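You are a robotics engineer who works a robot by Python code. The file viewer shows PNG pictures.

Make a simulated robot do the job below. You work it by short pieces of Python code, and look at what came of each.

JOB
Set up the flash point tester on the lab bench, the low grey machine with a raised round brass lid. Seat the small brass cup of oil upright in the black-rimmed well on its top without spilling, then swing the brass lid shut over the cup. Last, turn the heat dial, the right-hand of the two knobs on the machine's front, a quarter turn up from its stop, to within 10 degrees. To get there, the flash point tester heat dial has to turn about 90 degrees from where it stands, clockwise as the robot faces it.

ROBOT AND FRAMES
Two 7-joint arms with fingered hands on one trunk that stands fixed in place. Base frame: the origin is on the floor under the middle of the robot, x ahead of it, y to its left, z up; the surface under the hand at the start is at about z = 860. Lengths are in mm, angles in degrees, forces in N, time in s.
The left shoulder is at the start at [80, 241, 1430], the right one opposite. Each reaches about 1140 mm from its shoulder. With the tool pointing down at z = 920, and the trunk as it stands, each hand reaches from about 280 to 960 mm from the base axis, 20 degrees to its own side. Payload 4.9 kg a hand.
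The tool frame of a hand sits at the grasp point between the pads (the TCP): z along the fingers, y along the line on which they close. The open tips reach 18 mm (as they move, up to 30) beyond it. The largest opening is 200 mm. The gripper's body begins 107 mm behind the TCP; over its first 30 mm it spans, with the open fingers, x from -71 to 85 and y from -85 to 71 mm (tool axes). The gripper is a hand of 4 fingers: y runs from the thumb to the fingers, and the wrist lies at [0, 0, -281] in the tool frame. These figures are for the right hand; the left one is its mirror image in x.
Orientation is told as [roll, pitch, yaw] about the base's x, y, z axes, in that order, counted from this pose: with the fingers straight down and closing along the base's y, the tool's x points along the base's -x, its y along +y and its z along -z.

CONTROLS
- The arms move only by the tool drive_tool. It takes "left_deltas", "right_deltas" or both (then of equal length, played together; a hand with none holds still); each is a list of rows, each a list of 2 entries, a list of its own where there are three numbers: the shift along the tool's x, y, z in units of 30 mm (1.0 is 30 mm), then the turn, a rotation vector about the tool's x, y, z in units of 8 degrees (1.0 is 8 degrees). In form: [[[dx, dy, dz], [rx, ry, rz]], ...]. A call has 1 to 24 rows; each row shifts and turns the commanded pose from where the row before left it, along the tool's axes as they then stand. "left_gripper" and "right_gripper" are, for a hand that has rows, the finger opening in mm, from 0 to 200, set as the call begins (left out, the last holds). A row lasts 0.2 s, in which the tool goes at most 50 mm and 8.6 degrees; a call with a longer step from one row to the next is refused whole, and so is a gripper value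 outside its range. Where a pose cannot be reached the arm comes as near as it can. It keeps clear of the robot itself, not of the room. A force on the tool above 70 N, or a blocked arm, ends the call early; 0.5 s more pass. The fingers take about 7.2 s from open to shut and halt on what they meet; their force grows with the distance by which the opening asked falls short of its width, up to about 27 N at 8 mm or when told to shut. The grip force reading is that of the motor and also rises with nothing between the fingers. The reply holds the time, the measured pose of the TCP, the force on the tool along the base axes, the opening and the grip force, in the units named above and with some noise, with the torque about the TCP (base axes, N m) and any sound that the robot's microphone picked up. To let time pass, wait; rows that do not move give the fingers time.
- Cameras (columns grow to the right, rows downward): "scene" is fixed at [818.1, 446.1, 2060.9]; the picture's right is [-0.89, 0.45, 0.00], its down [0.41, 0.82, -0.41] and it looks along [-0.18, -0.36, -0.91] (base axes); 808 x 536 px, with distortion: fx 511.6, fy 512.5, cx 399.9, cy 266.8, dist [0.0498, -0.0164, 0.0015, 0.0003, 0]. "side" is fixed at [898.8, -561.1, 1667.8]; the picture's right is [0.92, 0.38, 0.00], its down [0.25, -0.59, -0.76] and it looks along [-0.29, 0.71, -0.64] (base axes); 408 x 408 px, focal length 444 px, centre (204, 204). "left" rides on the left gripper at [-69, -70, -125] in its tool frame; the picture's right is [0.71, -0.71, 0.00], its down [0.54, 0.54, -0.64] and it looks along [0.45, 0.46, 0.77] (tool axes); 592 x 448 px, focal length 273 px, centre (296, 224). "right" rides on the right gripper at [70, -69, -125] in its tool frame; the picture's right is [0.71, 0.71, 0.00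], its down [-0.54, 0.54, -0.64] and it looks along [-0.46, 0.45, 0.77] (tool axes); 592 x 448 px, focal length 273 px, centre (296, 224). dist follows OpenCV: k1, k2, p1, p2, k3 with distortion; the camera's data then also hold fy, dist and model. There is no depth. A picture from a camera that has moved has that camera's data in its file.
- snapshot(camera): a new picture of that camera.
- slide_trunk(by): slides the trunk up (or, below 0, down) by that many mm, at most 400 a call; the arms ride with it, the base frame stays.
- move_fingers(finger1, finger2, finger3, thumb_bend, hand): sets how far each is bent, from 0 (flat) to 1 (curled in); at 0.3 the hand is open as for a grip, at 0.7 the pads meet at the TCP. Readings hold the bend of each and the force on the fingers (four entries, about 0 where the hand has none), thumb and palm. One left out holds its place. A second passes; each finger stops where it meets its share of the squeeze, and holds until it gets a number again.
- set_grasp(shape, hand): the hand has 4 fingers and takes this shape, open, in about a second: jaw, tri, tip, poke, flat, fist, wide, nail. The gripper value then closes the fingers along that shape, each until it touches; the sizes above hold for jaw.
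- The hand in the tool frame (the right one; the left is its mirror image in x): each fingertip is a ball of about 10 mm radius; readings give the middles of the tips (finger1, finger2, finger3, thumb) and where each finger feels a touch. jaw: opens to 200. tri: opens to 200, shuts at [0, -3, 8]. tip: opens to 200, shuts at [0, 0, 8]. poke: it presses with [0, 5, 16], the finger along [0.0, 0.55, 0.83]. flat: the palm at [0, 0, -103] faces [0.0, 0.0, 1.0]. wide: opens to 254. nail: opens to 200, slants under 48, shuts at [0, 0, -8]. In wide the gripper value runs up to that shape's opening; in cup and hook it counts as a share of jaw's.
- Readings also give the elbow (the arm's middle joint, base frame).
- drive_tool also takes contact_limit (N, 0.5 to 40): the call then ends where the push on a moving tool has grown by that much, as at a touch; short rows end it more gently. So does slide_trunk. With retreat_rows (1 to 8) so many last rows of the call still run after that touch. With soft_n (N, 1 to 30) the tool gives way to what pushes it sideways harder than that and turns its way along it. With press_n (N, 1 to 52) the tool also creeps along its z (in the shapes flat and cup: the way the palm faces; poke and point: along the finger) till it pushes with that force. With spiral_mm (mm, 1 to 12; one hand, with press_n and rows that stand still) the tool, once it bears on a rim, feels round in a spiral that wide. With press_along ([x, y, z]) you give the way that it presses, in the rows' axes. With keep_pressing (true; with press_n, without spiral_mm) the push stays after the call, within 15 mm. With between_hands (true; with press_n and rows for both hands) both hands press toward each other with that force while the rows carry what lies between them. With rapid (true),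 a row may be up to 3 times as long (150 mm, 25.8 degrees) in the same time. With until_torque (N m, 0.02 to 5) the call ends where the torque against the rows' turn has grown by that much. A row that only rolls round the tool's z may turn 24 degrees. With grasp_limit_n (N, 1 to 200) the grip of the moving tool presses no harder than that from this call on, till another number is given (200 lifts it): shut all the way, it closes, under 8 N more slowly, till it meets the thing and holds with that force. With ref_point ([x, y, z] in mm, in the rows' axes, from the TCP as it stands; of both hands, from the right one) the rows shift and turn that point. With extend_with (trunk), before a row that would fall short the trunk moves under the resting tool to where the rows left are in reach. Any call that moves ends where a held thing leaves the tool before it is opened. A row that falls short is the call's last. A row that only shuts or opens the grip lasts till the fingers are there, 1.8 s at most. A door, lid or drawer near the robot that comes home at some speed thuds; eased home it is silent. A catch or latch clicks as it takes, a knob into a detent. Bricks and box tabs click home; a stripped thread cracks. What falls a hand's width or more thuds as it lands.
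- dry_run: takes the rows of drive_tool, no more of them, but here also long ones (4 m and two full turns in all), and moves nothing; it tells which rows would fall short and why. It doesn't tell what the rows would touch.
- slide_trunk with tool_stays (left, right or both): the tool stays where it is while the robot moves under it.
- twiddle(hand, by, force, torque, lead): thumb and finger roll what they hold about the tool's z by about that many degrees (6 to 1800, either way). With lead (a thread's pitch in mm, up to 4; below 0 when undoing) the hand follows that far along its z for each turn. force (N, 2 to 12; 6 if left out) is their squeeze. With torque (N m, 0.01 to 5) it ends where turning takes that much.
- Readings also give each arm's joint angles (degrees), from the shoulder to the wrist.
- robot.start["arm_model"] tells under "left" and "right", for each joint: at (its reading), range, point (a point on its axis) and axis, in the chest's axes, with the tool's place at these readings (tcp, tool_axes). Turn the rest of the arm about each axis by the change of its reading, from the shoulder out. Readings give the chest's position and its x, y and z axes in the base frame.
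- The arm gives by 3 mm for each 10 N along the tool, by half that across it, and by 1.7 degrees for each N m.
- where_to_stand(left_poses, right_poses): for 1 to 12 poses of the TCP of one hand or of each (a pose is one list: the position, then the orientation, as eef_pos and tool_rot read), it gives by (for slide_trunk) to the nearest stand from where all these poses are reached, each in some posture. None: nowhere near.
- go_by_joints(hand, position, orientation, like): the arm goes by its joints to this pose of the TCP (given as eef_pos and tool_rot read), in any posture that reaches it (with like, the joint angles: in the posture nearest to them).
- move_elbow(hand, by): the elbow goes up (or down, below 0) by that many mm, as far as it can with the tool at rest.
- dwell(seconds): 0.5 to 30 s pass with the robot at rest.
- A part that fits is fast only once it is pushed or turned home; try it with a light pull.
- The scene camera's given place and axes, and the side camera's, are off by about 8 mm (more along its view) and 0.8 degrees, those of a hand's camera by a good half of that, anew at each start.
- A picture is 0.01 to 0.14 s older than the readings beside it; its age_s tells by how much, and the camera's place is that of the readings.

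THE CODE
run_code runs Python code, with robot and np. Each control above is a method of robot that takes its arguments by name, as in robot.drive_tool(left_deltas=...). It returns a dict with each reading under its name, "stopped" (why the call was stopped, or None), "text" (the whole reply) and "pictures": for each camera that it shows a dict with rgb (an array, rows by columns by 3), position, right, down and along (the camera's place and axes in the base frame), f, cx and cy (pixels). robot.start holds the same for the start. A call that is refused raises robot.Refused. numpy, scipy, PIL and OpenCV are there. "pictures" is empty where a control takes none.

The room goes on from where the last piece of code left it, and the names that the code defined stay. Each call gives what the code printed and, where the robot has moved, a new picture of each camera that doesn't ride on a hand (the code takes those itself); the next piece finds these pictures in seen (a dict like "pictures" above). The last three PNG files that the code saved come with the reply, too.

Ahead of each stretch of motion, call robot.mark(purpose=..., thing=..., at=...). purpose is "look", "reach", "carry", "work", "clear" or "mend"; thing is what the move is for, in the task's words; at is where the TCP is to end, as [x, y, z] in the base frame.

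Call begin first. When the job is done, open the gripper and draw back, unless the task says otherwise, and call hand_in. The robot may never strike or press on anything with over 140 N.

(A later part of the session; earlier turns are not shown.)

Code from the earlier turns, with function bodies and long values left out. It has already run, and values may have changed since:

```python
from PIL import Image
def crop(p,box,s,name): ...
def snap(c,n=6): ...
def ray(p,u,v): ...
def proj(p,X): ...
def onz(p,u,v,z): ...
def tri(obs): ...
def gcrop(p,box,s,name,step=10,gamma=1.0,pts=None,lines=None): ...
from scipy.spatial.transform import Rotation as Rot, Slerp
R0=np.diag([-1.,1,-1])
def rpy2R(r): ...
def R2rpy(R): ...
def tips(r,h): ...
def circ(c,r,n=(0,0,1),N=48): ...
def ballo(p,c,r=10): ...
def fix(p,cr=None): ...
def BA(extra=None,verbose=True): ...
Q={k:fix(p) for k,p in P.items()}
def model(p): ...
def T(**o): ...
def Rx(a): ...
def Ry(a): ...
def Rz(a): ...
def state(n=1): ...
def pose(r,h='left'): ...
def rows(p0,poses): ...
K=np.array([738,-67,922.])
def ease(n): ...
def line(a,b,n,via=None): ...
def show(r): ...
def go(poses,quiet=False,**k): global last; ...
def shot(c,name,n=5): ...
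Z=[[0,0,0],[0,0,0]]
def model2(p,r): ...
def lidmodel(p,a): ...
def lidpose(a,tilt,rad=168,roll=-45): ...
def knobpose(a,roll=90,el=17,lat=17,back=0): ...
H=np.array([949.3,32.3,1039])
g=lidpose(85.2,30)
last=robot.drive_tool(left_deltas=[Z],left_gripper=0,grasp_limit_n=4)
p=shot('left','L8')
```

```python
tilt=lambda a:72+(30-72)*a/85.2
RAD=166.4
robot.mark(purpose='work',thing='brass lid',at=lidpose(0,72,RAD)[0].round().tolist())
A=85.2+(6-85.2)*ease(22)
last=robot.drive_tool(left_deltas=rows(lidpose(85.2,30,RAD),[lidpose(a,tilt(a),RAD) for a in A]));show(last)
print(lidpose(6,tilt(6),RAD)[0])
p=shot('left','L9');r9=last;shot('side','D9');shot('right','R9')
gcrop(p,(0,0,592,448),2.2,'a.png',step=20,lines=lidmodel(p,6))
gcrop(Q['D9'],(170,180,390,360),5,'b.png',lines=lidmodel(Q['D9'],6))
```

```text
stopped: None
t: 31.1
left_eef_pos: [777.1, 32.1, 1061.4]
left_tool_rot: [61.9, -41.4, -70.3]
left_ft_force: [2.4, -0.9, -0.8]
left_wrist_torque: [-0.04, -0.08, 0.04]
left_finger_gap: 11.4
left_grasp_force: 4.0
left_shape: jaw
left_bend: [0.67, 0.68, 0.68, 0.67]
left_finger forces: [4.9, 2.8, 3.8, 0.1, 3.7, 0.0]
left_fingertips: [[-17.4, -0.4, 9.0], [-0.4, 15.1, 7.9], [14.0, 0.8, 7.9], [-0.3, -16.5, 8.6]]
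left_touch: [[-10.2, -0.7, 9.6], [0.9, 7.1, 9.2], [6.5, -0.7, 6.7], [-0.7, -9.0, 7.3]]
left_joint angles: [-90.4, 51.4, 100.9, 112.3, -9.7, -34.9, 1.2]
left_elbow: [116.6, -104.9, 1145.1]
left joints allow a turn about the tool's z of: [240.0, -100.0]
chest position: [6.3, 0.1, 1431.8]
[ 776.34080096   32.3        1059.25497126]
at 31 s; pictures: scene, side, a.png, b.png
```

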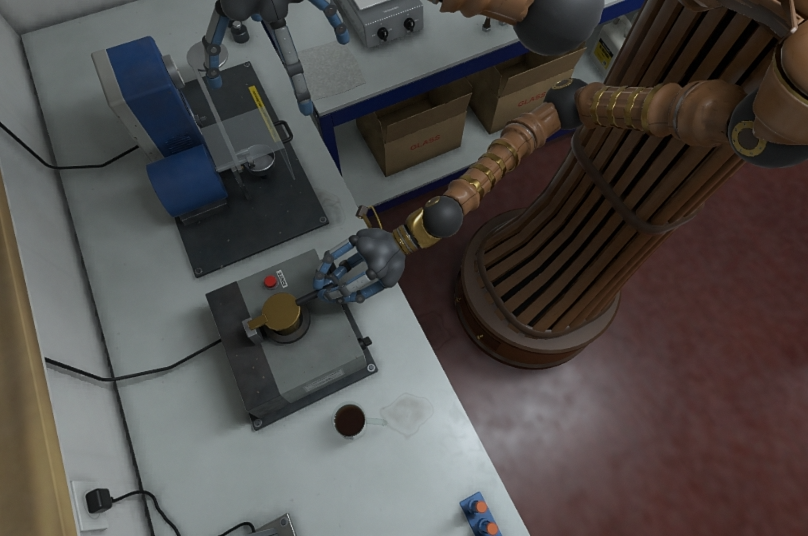

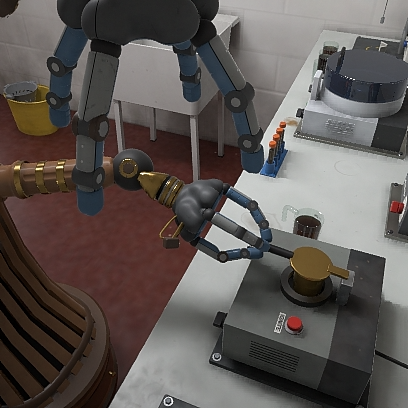

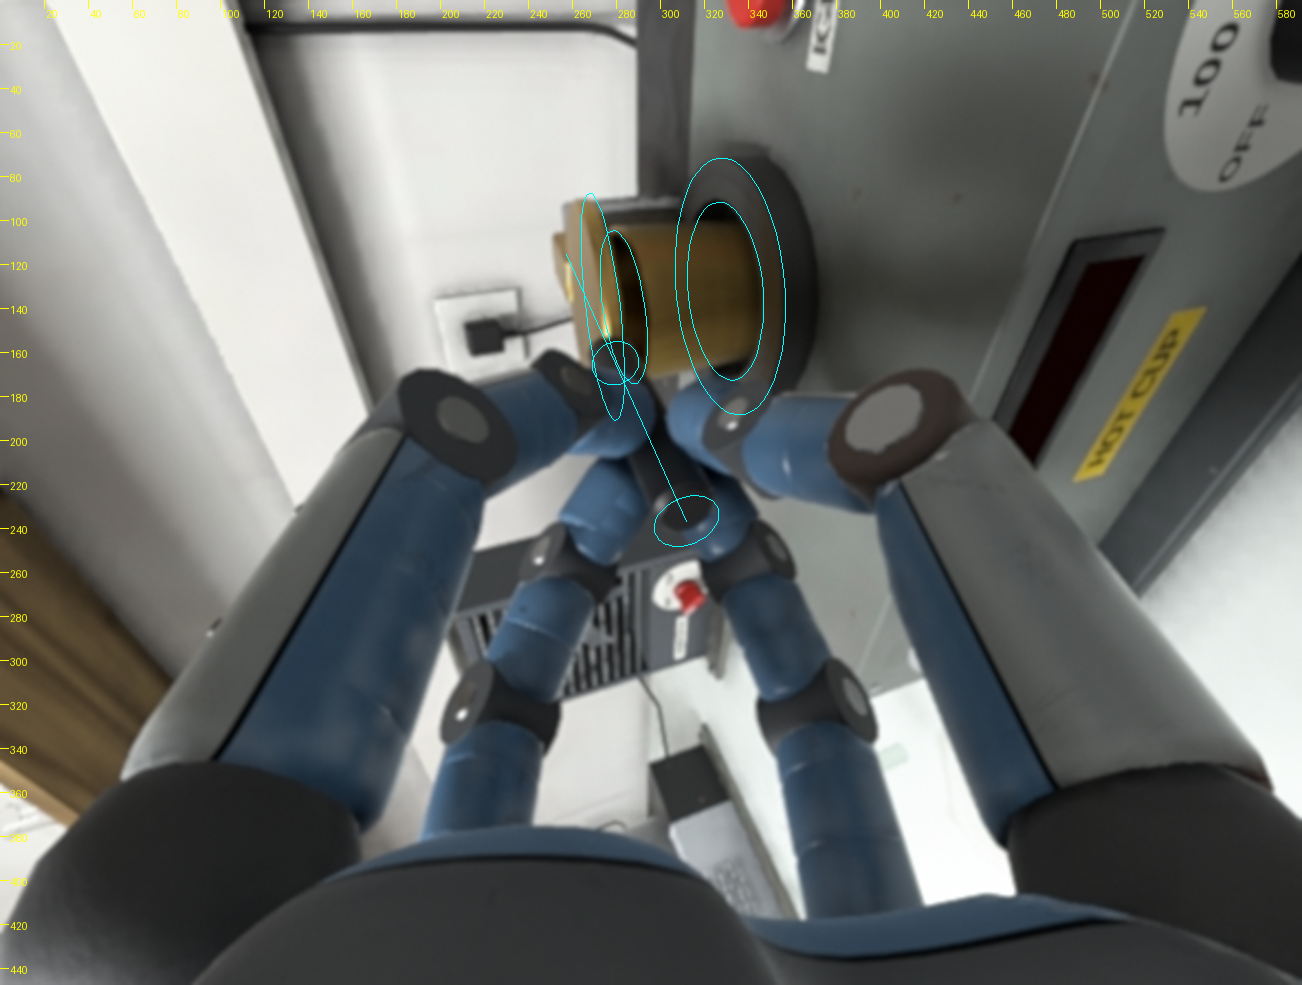

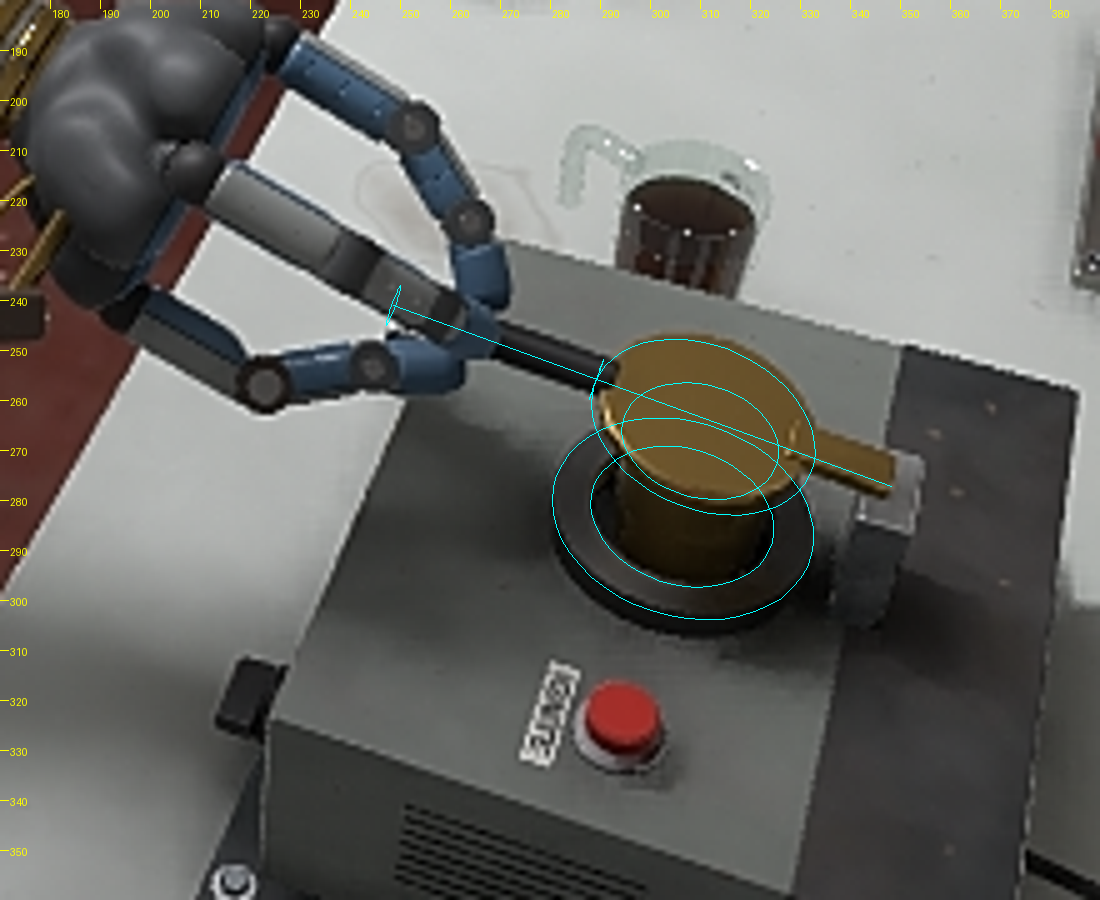

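```python
t6=tilt(6)
seq=[lidpose(a,t6,RAD) for a in np.linspace(6,-2,11)[1:]]
rw=rows(lidpose(6,t6,RAD),seq)
print(robot.dry_run(left_deltas=rw)['text'])
last=robot.drive_tool(left_deltas=rw,contact_limit=3);show(last)
p=shot('left','L10');r10=last;shot('side','D10');shot('right','R10')
gcrop(p,(180,40,420,280),4.5,'a.png',step=20,gamma=.7)
gcrop(Q['D10'],(170,180,390,360),5,'b.png',lines=lidmodel(Q['D10'],0))
```

```text
every row is in reach
left fingertips at the last pose, as now bent (base frame): [[789.0, 20.0, 1044.0], [787.0, 43.0, 1043.0], [780.0, 42.0, 1024.0], [779.0, 20.0, 1022.0]]
stopped: stopped in row 4 (left hand): the force on the tool changed by as much as was asked; the commanded pose now lies on the row's line, as far along as the tool got
t: 32.5
left_eef_pos: [776.6, 32.0, 1055.1]
left_tool_rot: [62.1, -41.5, -70.5]
left_ft_force: [3.3, -0.6, -0.6]
left_wrist_torque: [0.01, -0.08, 0.0]
left_finger_gap: 11.6
left_grasp_force: 4.0
left_shape: jaw
left_bend: [0.67, 0.68, 0.68, 0.67]
left_finger forces: [4.5, 3.3, 4.2, 0.0, 3.7, 0.0]
left_fingertips: [[-17.4, -0.4, 9.0], [-0.4, 15.1, 7.9], [14.5, 0.3, 9.2], [-0.3, -16.5, 8.6]]
left_touch: [[-10.6, 0.3, 9.9], [-0.5, 7.7, 9.2], [7.1, -1.7, 6.9], [0.1, -8.9, 7.0]]
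left_joint angles: [-90.8, 50.8, 101.3, 111.8, -9.1, -34.3, 1.4]
left_elbow: [116.9, -101.3, 1143.3]
left joints allow a turn about the tool's z of: [240.0, -100.0]
chest position: [6.2, 0.1, 1431.8]
stopped in row 4 (left hand): the force on the tool changed by as much as was asked; the commanded pose now lies on the row's line, as far along as the tool got
at 32 s; pictures: scene, side, a.png, b.png
```

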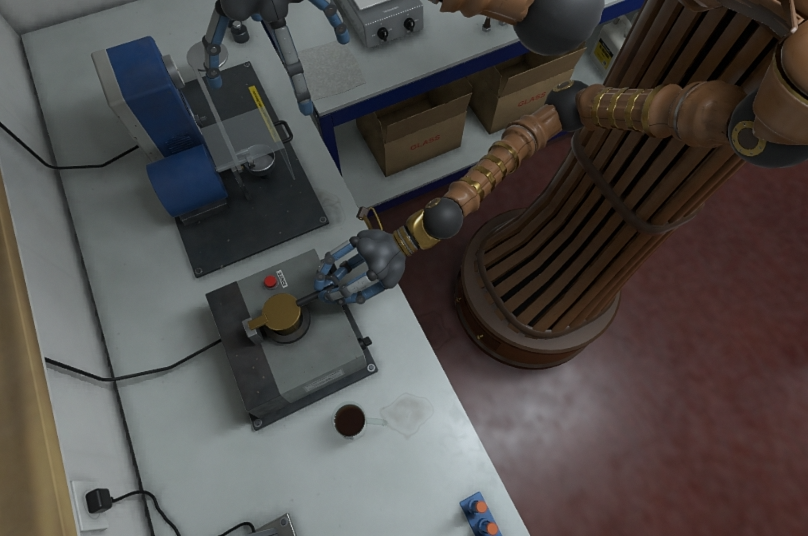

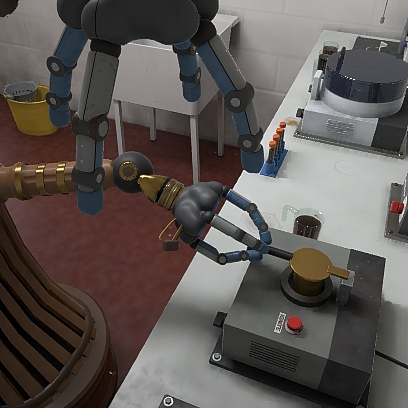

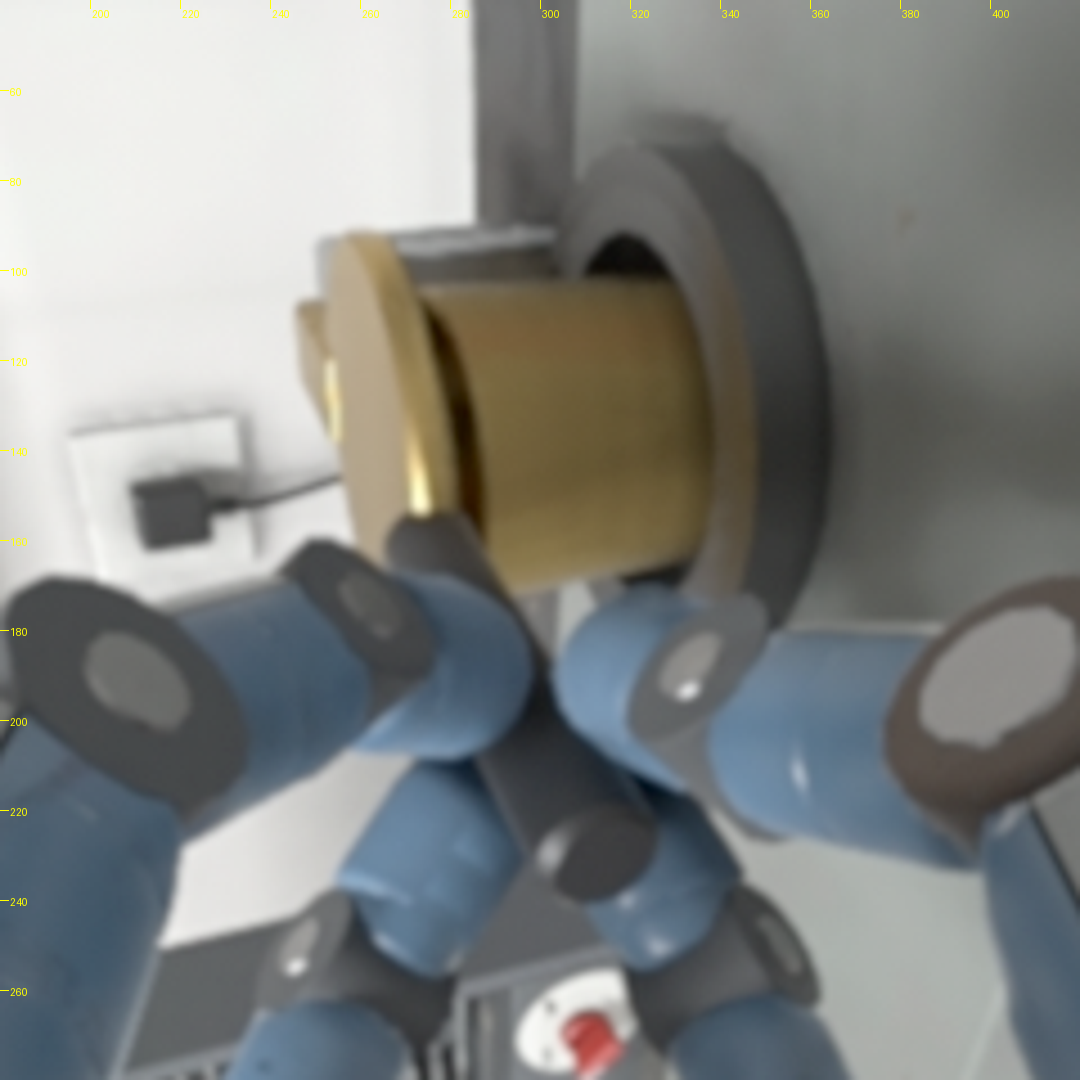

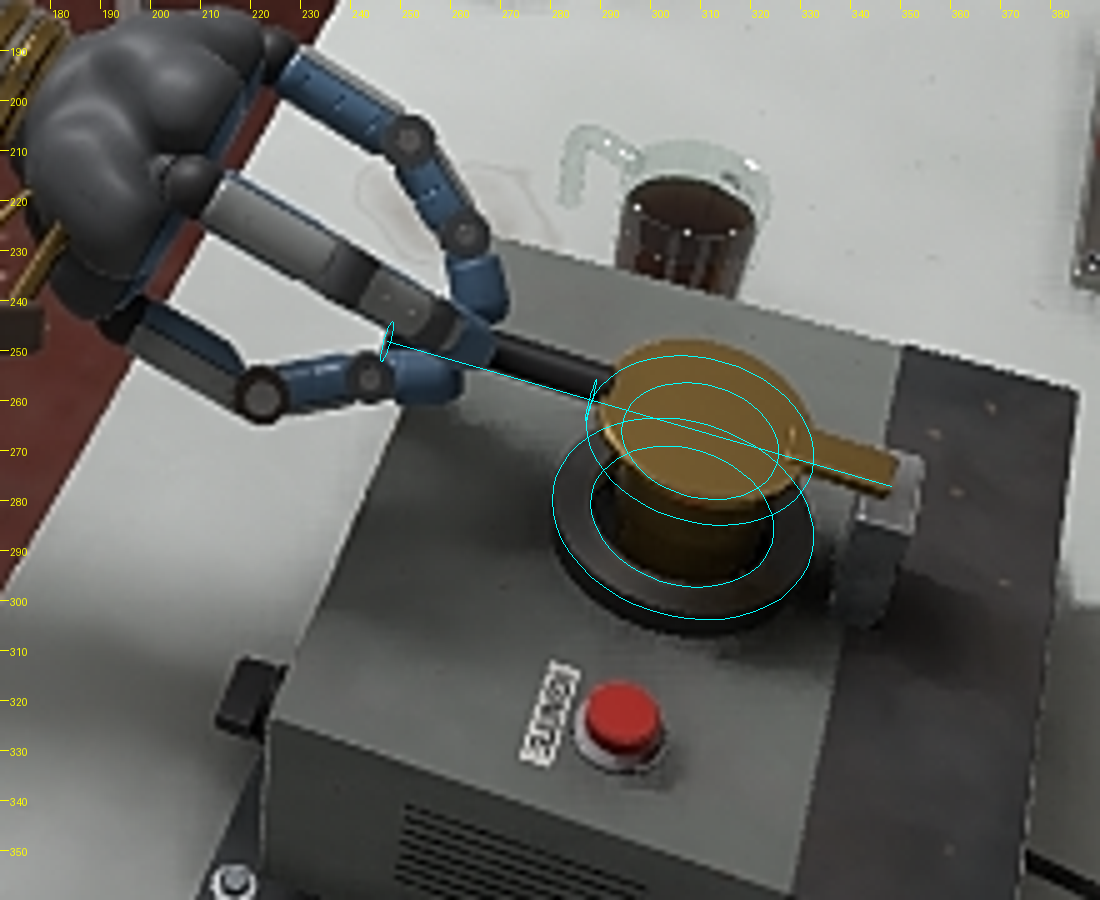

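```python
seq=[lidpose(a,t6,RAD-0.8) for a in np.linspace(3.9,-1.5,10)[1:]]
last=robot.drive_tool(left_deltas=rows(lidpose(3.9,t6,RAD),seq),contact_limit=5);show(last)
p=shot('left','L11');r11=last;shot('side','D11');shot('right','R11')
gcrop(p,(180,40,420,280),4.5,'a.png',step=20,gamma=.7)
gcrop(Q['D11'],(170,180,390,360),5,'b.png',lines=lidmodel(Q['D11'],0))
gcrop(p,(0,0,592,448),2.2,'c.png',step=20,gamma=.8)
```

```text
stopped: stopped in row 7 (left hand): the force on the tool changed by as much as was asked; the commanded pose now lies on the row's line, as far along as the tool got
t: 34.5
left_eef_pos: [777.0, 31.5, 1046.5]
left_tool_rot: [62.2, -41.6, -70.7]
left_ft_force: [0.8, -1.7, 0.2]
left_wrist_torque: [-0.02, -0.07, -0.04]
left_finger_gap: 11.2
left_grasp_force: 3.8
left_shape: jaw
left_bend: [0.67, 0.68, 0.68, 0.67]
left_finger forces: [5.2, 3.7, 3.9, 0.0, 4.3, 0.0]
left_fingertips: [[-17.4, -0.4, 9.0], [0.6, 14.7, 9.6], [14.5, 0.3, 9.2], [-0.3, -16.5, 8.6]]
left_touch: [[-9.7, 1.1, 10.4], [-0.9, 8.1, 10.1], [7.5, 0.7, 7.5], [-0.5, -9.7, 7.1]]
left_joint angles: [-91.1, 49.9, 101.7, 111.1, -8.3, -33.3, 1.7]
left_elbow: [113.2, -95.9, 1137.5]
left joints allow a turn about the tool's z of: [240.0, -110.0]
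chest position: [5.2, -1.5, 1431.9]
stopped in row 7 (left hand): the force on the tool changed by as much as was asked; the commanded pose now lies on the row's line, as far along as the tool got
at 34 s; pictures: scene, side, a.png, b.png, c.png
```

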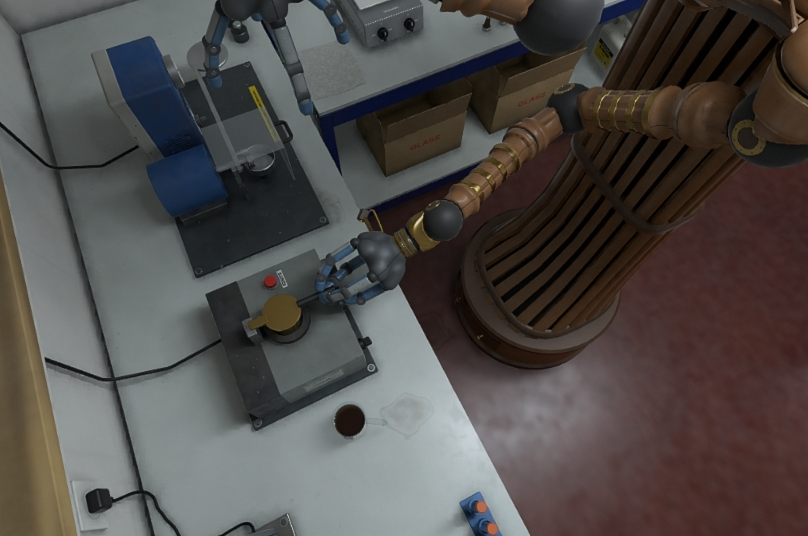

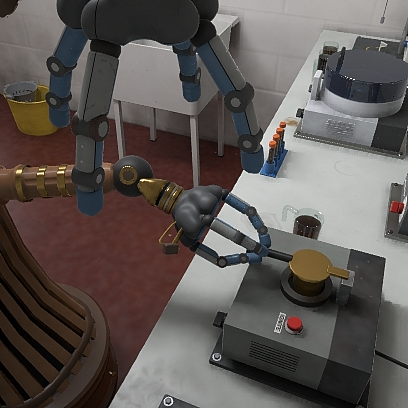

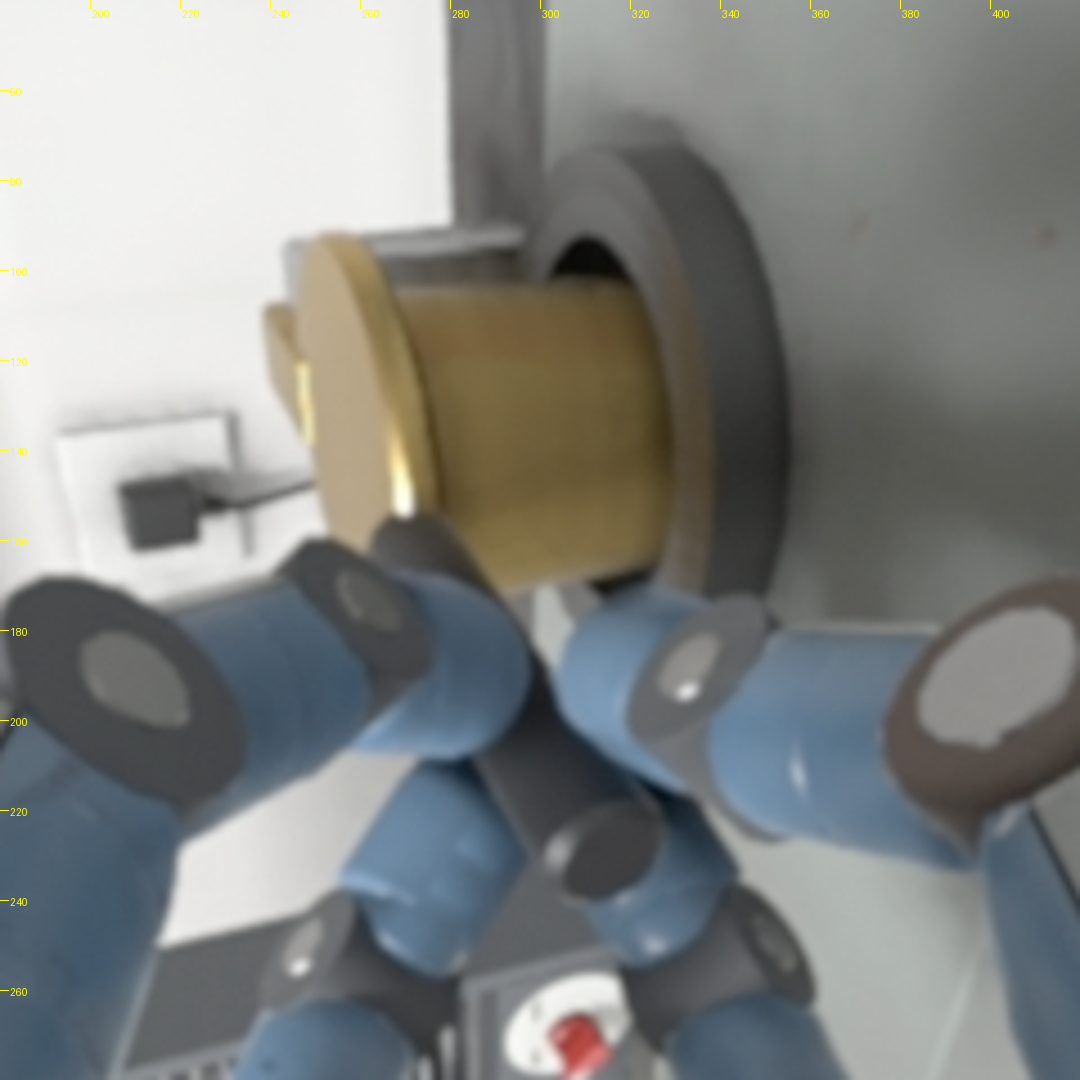

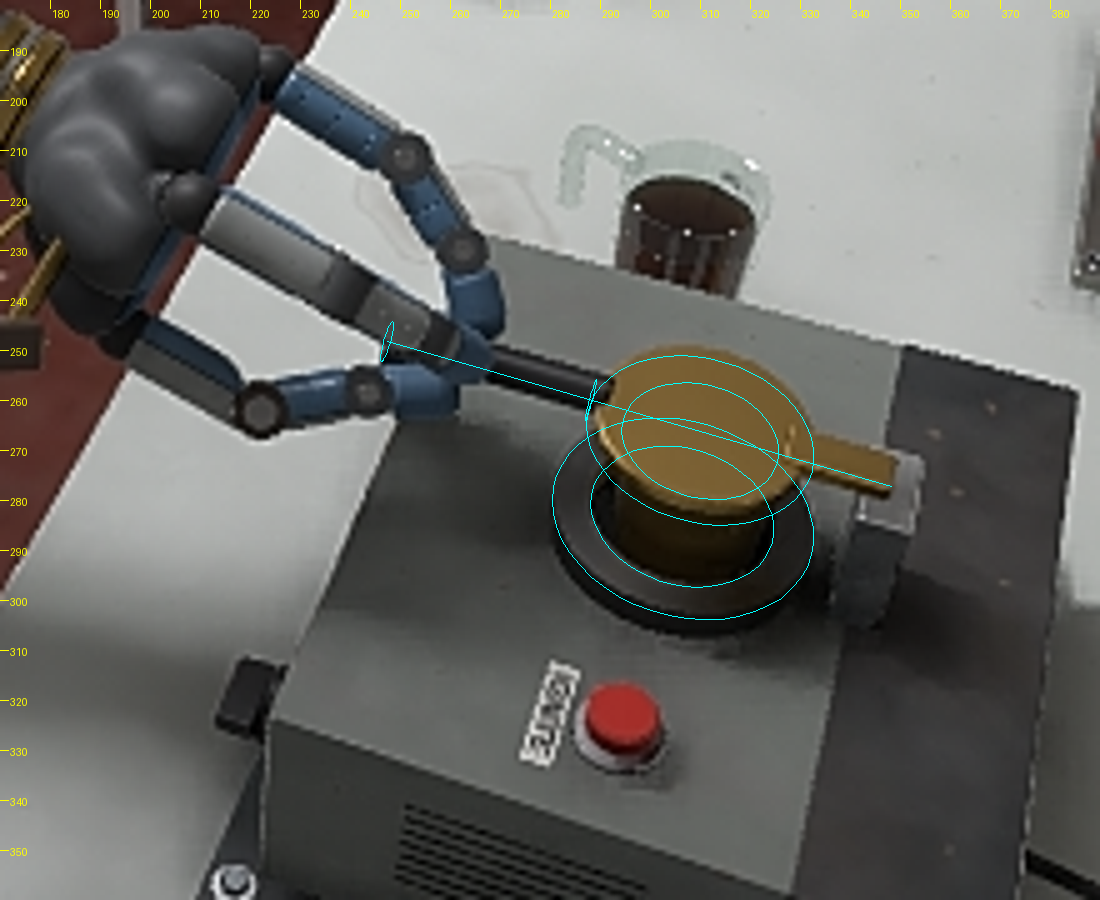

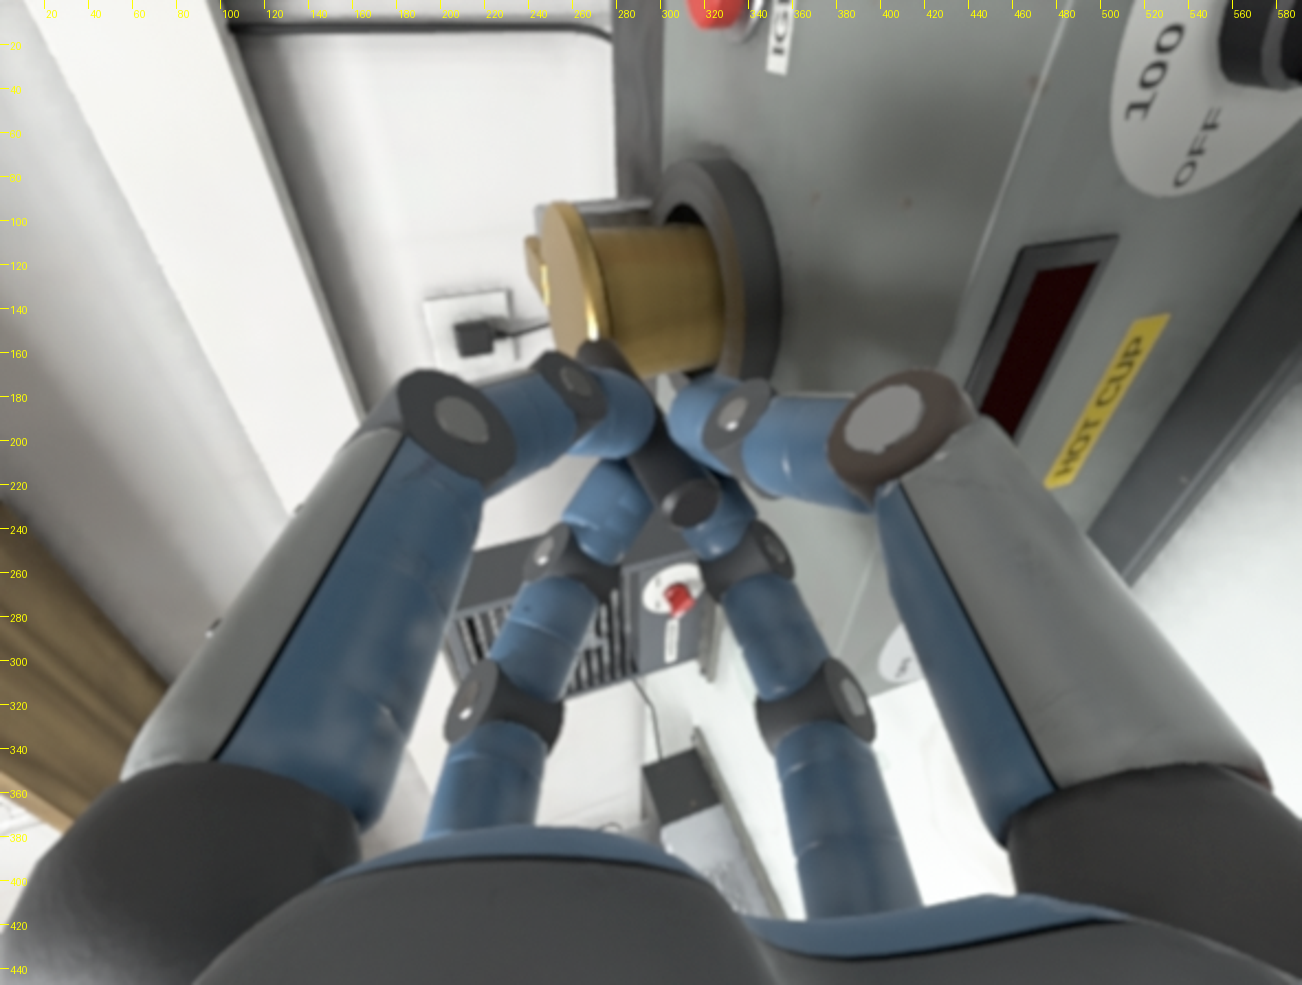

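```python
def ony(p,u,v,y):
    o,d=ray(p,u,v); return o+d*(y-o[1])/d[1]
def onx(p,u,v,x):
    o,d=ray(p,u,v); return o+d*(x-o[0])/d[0]
for nm,a,b in [('L11',(314.2,229.6),(273.3,163.3)),('L10',(312.9,229.6),(276,163.3))]:
    A_,B_=ony(Q[nm],*a,31.5),ony(Q[nm],*b,31.5); print(nm,A_.round(1),B_.round(1),np.degrees(np.arctan2(A_[2]-B_[2],B_[0]-A_[0])).round(2))
# lid arm top at hinge and near disc
print('arm top',ony(Q['L11'],239,108,22.3),ony(Q['L11'],247.8,121,22.3),'block top',ony(Q['L11'],243.5,94,12.3))
ims=[]
for nm in ['D9','D10','D11']:
    ims.append(np.array(gcrop(Q[nm],(255,240,360,290),10,None,step=5,gamma=.7,lines=[proj(Q[nm],[[949,32,z],[757,32,z]]) for z in (1041,)])))
Image.fromarray(np.vstack(ims[1:])).save('a.png')
p=Q['L11']
gcrop(p,(225,80,345,250),7,'b.png',gamma=.7,lines=[proj(p,circ([880,32,1046],37)),proj(p,circ([880,32,1036],29)),proj(p,circ([880,32,992],50))])
cur=pose(last)
for roll in (0,90):
  for lat in (17,):
    seq=[(cur[0]+[-55,0,5],cur[1]),knobpose(0,roll,back=60,lat=lat)]+[knobpose(a,roll,lat=lat) for a in (0,30,60,90)]+[knobpose(90,roll,back=80,lat=lat)]
    print(roll,lat,robot.dry_run(left_deltas=rows(cur,seq))['text'])
```

```text
L11 [ 762.6   31.5 1040.4] [ 842.9   31.5 1039.5] 0.65
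L10 [ 762.1   31.5 1050. ] [ 840.7   31.5 1046.1] 2.86
arm top [ 951.12028088   22.3        1042.89228389] [ 911.61612743   22.3        1042.65113078] block top [ 961.44594001   12.3        1034.90684349]
0 17 every row is in reach
left fingertips at the last pose, as now bent (base frame): [[670.0, -106.0, 943.0], [669.0, -89.0, 959.0], [661.0, -76.0, 945.0], [659.0, -90.0, 928.0]]
90 17 every row is in reach
left fingertips at the last pose, as now bent (base frame): [[670.0, -90.0, 960.0], [660.0, -75.0, 945.0], [661.0, -90.0, 931.0], [669.0, -106.0, 943.0]]
at 34 s; pictures: scene, side, a.png, b.png
```

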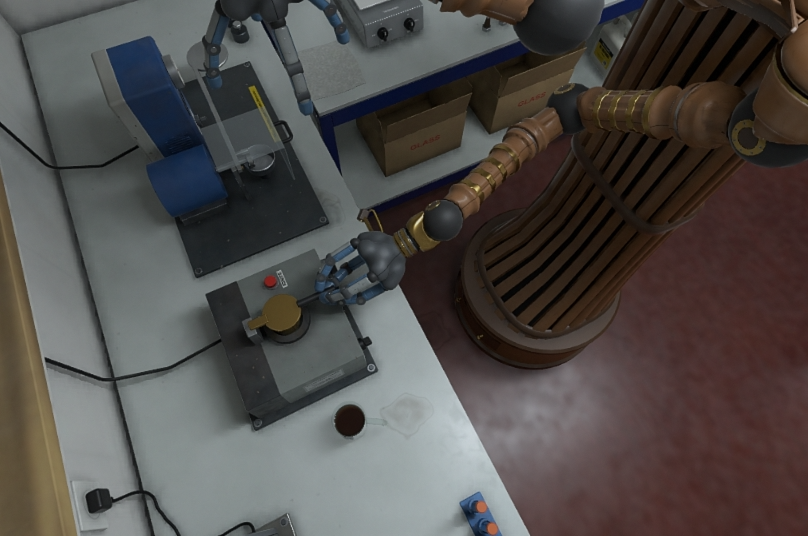

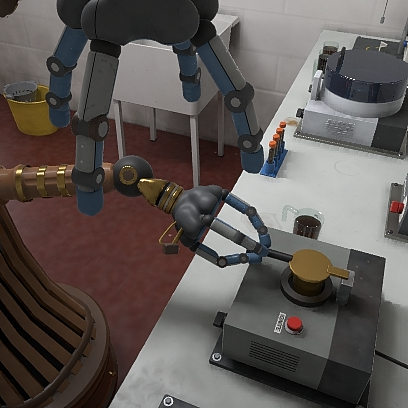

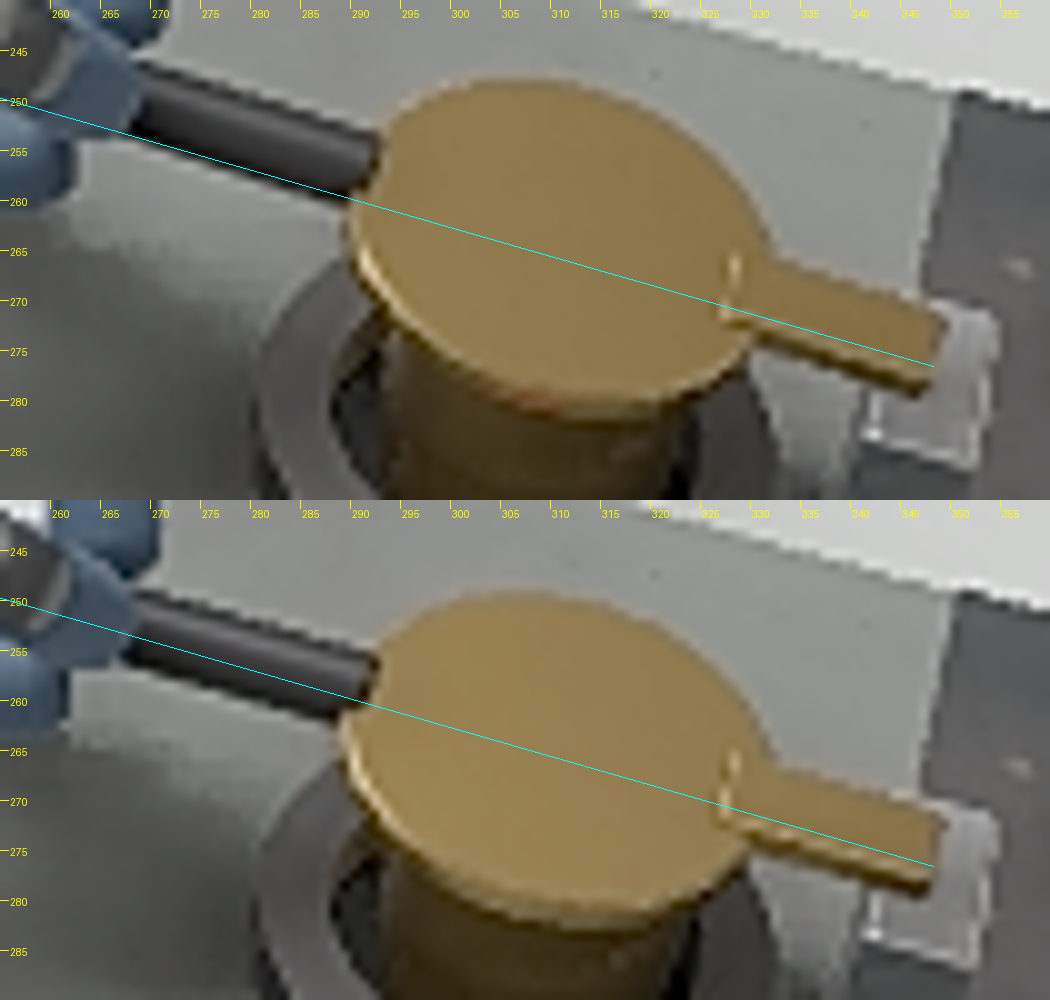

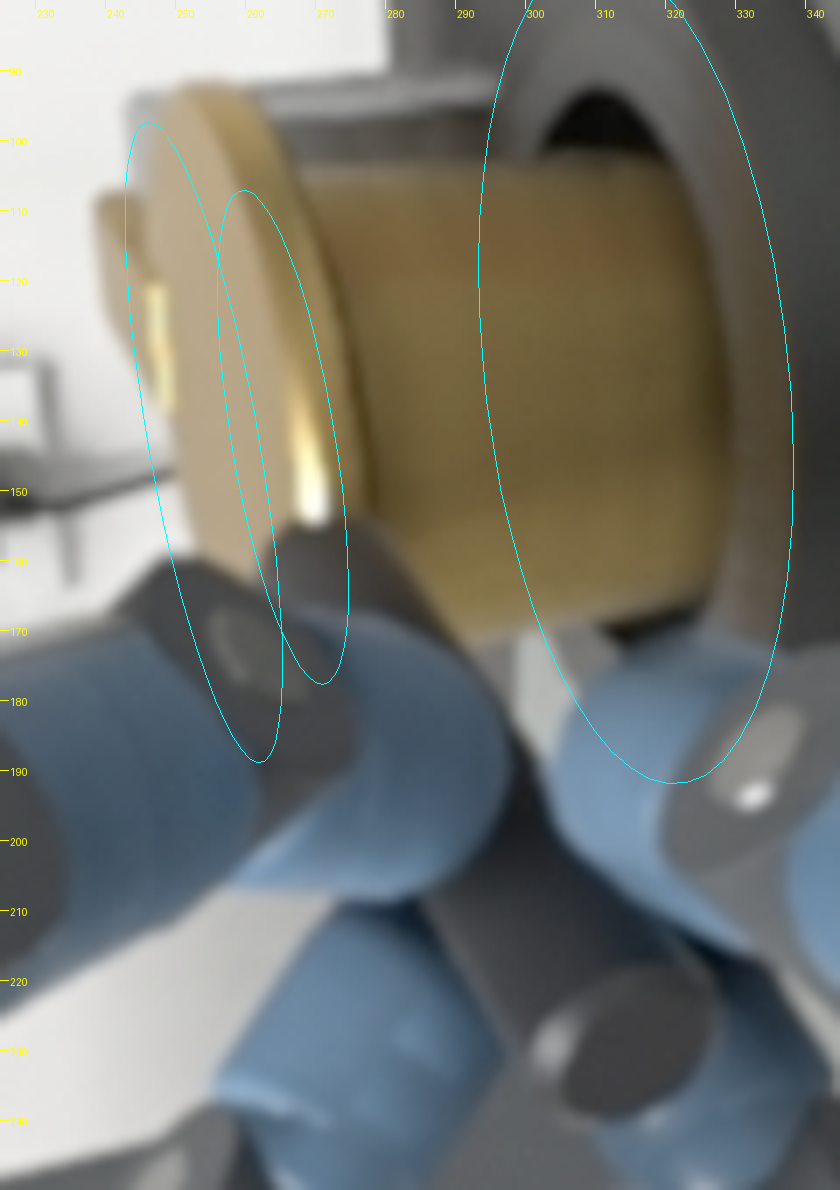

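```python
Mc=np.array([[0.7071,-0.7071,0],[0.5417,0.5417,-0.6428],[0.4545,0.4545,0.766]])
pt={'position':np.array([-69.3,-69.6,-125.]),'right':Mc[0],'down':Mc[1],'along':Mc[2],'f':273.1,'cx':296,'cy':224,'cam':'left'}
qt=fix(pt)
for nm,tipr,kn,edge,dj in [('open',110,(544,129.5),None,(511,58)),('L1',59.5,(511,137),(566,125),(406,135)),('L2',50,(478.3,150),None,(391,147)),('L7',37,(455,161.7),(500,155),(367,162)),('L8',16.5,(405,187.7),(441,178),(335,186))]:
    print(nm,tipr,onx(qt,*kn,-11).round(1),None if edge is None else onx(qt,*edge,-9).round(1),onx(qt,*dj,-10).round(1))
p0,Rn=pose(r11)
print('side knuckle', [ (Rn.T@(o+d*((np.dot(Rn[:,0],p0-o)-11)/np.dot(Rn[:,0],d))-p0)).round(1) for o,d in [ray(Q['D11'],222.2,261.8)]])
def knobmodel(p,a=0,K=K,hl=15.5,ht=5,x0=730,x1=746,rc=15.5):
    R=Rx(a);L=[]
    c=np.array([[0,hl,ht],[0,-hl,ht],[0,-hl,-ht],[0,hl,-ht],[0,hl,ht]])@R.T+[0,K[1],K[2]]
    L+=[c+[x0,0,0],c+[x1,0,0]]+[np.array([q+[x0,0,0],q+[x1,0,0]]) for q in c[:4]]
    L+=[circ([x1,K[1],K[2]],rc,(1,0,0)),circ([759.5,K[1],K[2]],rc,(1,0,0)),circ([760,K[1],K[2]],39,(1,0,0))]
    return [proj(p,l) for l in L]
ims=[gcrop(Q['scene'],(310,248,350,288),11,None,step=5,gamma=0.5,lines=knobmodel(Q['scene'])),gcrop(Q['side'],(203,300,243,340),11,None,step=5,gamma=0.5,lines=knobmodel(Q['side'])),gcrop(Q['right'],(308,108,348,148),11,None,step=5,gamma=0.5,lines=knobmodel(Q['right']))]
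Image.fromarray(np.hstack(ims)).save('a.png')
gcrop(Q['L11'],(480,0,592,110),8,'b.png',gamma=.6,lines=knobmodel(Q['L11']))
```

```text
open 110 [-11.  -93.3 -60. ] None [ -10.  -106.7  -23. ]
L1 59.5 [-11.  -88.4 -56. ] [ -9.  -97.  -60.5] [-10.  -70.1 -20.9]
L2 50 [-11.  -81.6 -53.2] None [-10.  -63.4 -21.2]
L7 37 [-11.  -75.7 -51.9] [ -9.  -84.3 -57.3] [-10.  -52.6 -18.8]
L8 16.5 [-11.  -60.7 -48.9] [ -9.  -70.4 -52.1] [-10.  -35.4 -18.1]
side knuckle [array([-11. , -55. , -47.7])]
at 34 s; pictures: a.png, b.png
```

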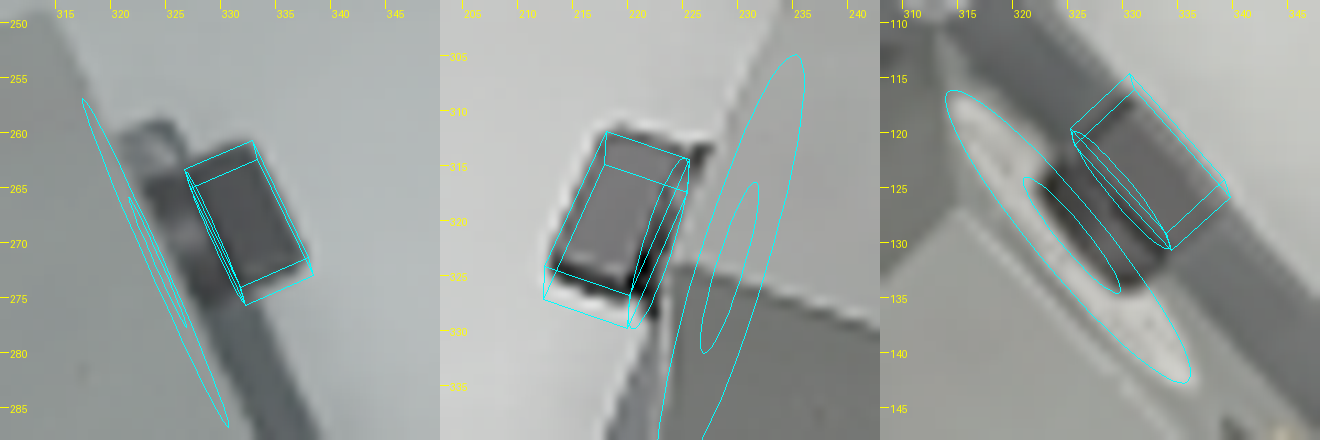

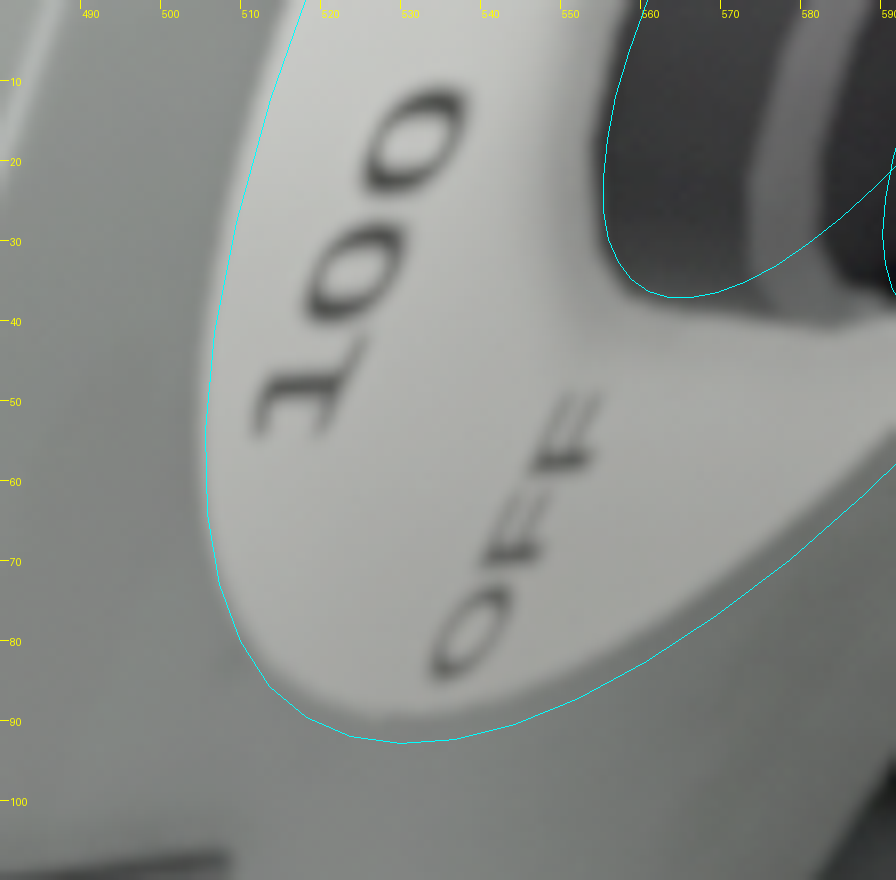

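```python
K=np.array([735,-67.5,925.])
AL=17
def knobpose(a,back=0,up=0):
    R=Rx(a)@Rot.from_rotvec(np.radians(AL)*np.array([0,1,-1])/2**.5).as_matrix()@Ry(-90)@Rz(45)@R0
    return K-8*R[:,2]+[-back,0,up],R
cur=pose(last)
c1=(cur[0]+[-56,0,2],cur[1]); pre=knobpose(0,42,8)
pa=[cur]*3+line(cur,c1,6); pb=line(c1,pre,20,via=[[690,5,1030]])
d=robot.dry_run(left_deltas=rows(cur,[c1]+pb[1::2]+[knobpose(a) for a in (0,20,40,60,80,100)]+[knobpose(90,90,40)]));print(d['text'])
print(max(np.linalg.norm(r[1])*8 for r in rows(c1,pb)))
if d['text'].startswith('every row'):
    robot.mark(purpose='clear',thing='brass lid',at=c1[0].round().tolist())
    go(pa,left_gripper=40)
    if last['stopped'] is None:
        robot.mark(purpose='reach',thing='heat dial',at=knobpose(0)[0].round().tolist())
        go(line(pose(last),pre,20,via=[[690,5,1030]]))
    p=shot('left','L12');r12=last;shot('side','D12');shot('right','R12');shot('scene','S12')
    gcrop(p,(0,0,592,448),2.2,'a.png',step=20,gamma=.7,lines=knobmodel(p,K=K))
    gcrop(Q['D12'],(100,220,370,390),4.5,'b.png',gamma=.8,lines=knobmodel(Q['D12'],K=K)+[proj(Q['D12'],[[949,32,1041],[757,32,1041]])])
    print(pre[0])
```

```text
every row is in reach
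left fingertips at the last pose, as now bent (base frame): [[650.0, -78.0, 977.0], [645.0, -55.0, 975.0], [641.0, -57.0, 956.0], [644.0, -79.0, 953.0]]
6.937585976212575
stopped: None
t: 37.8
left_eef_pos: [721.0, 33.7, 1049.7]
left_tool_rot: [61.8, -41.2, -70.2]
left_ft_force: [0.1, 0.6, -0.3]
left_wrist_torque: [-0.01, 0.03, 0.02]
left_finger_gap: 40.1
left_grasp_force: 0.2
left_shape: jaw
left_bend: [0.62, 0.62, 0.62, 0.62]
left_finger forces: [0.0, 0.1, 0.0, 0.1, 0.0, 0.0]
left_fingertips: [[-30.1, 0.3, 7.7], [0.1, 29.4, 8.3], [29.9, 0.8, 7.6], [0.9, -30.6, 7.5]]
left_joint angles: [-99.9, 50.5, 107.5, 118.4, -8.3, -34.2, 2.4]
left_elbow: [61.6, -99.2, 1138.8]
left joints allow a turn about the tool's z of: [210.0, -90.0]
chest position: [4.9, -1.0, 1431.9]
stopped: None
t: 42.2
left_eef_pos: [685.7, -67.8, 933.5]
left_tool_rot: [-73.7, -42.7, 66.3]
left_ft_force: [0.4, -0.2, 0.8]
left_wrist_torque: [-0.02, -0.03, -0.04]
left_finger_gap: 40.1
left_grasp_force: 0.1
left_shape: jaw
left_bend: [0.62, 0.62, 0.62, 0.62]
left_finger forces: [0.0, 0.0, 0.1, 0.1, 0.0, 0.0]
left_fingertips: [[-30.1, 0.3, 7.7], [0.1, 29.4, 8.3], [29.9, 0.8, 7.6], [0.9, -30.6, 7.5]]
left_joint angles: [-99.8, 56.4, 125.1, 102.5, 52.8, -34.0, 27.0]
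left_elbow: [52.0, -120.7, 1164.1]
left joints allow a turn about the tool's z of: [210.0, -170.0]
chest position: [4.5, -0.8, 1430.7]
[685.34956195 -65.84609588 934.65390412]
at 42 s; pictures: scene, side, a.png, b.png
```

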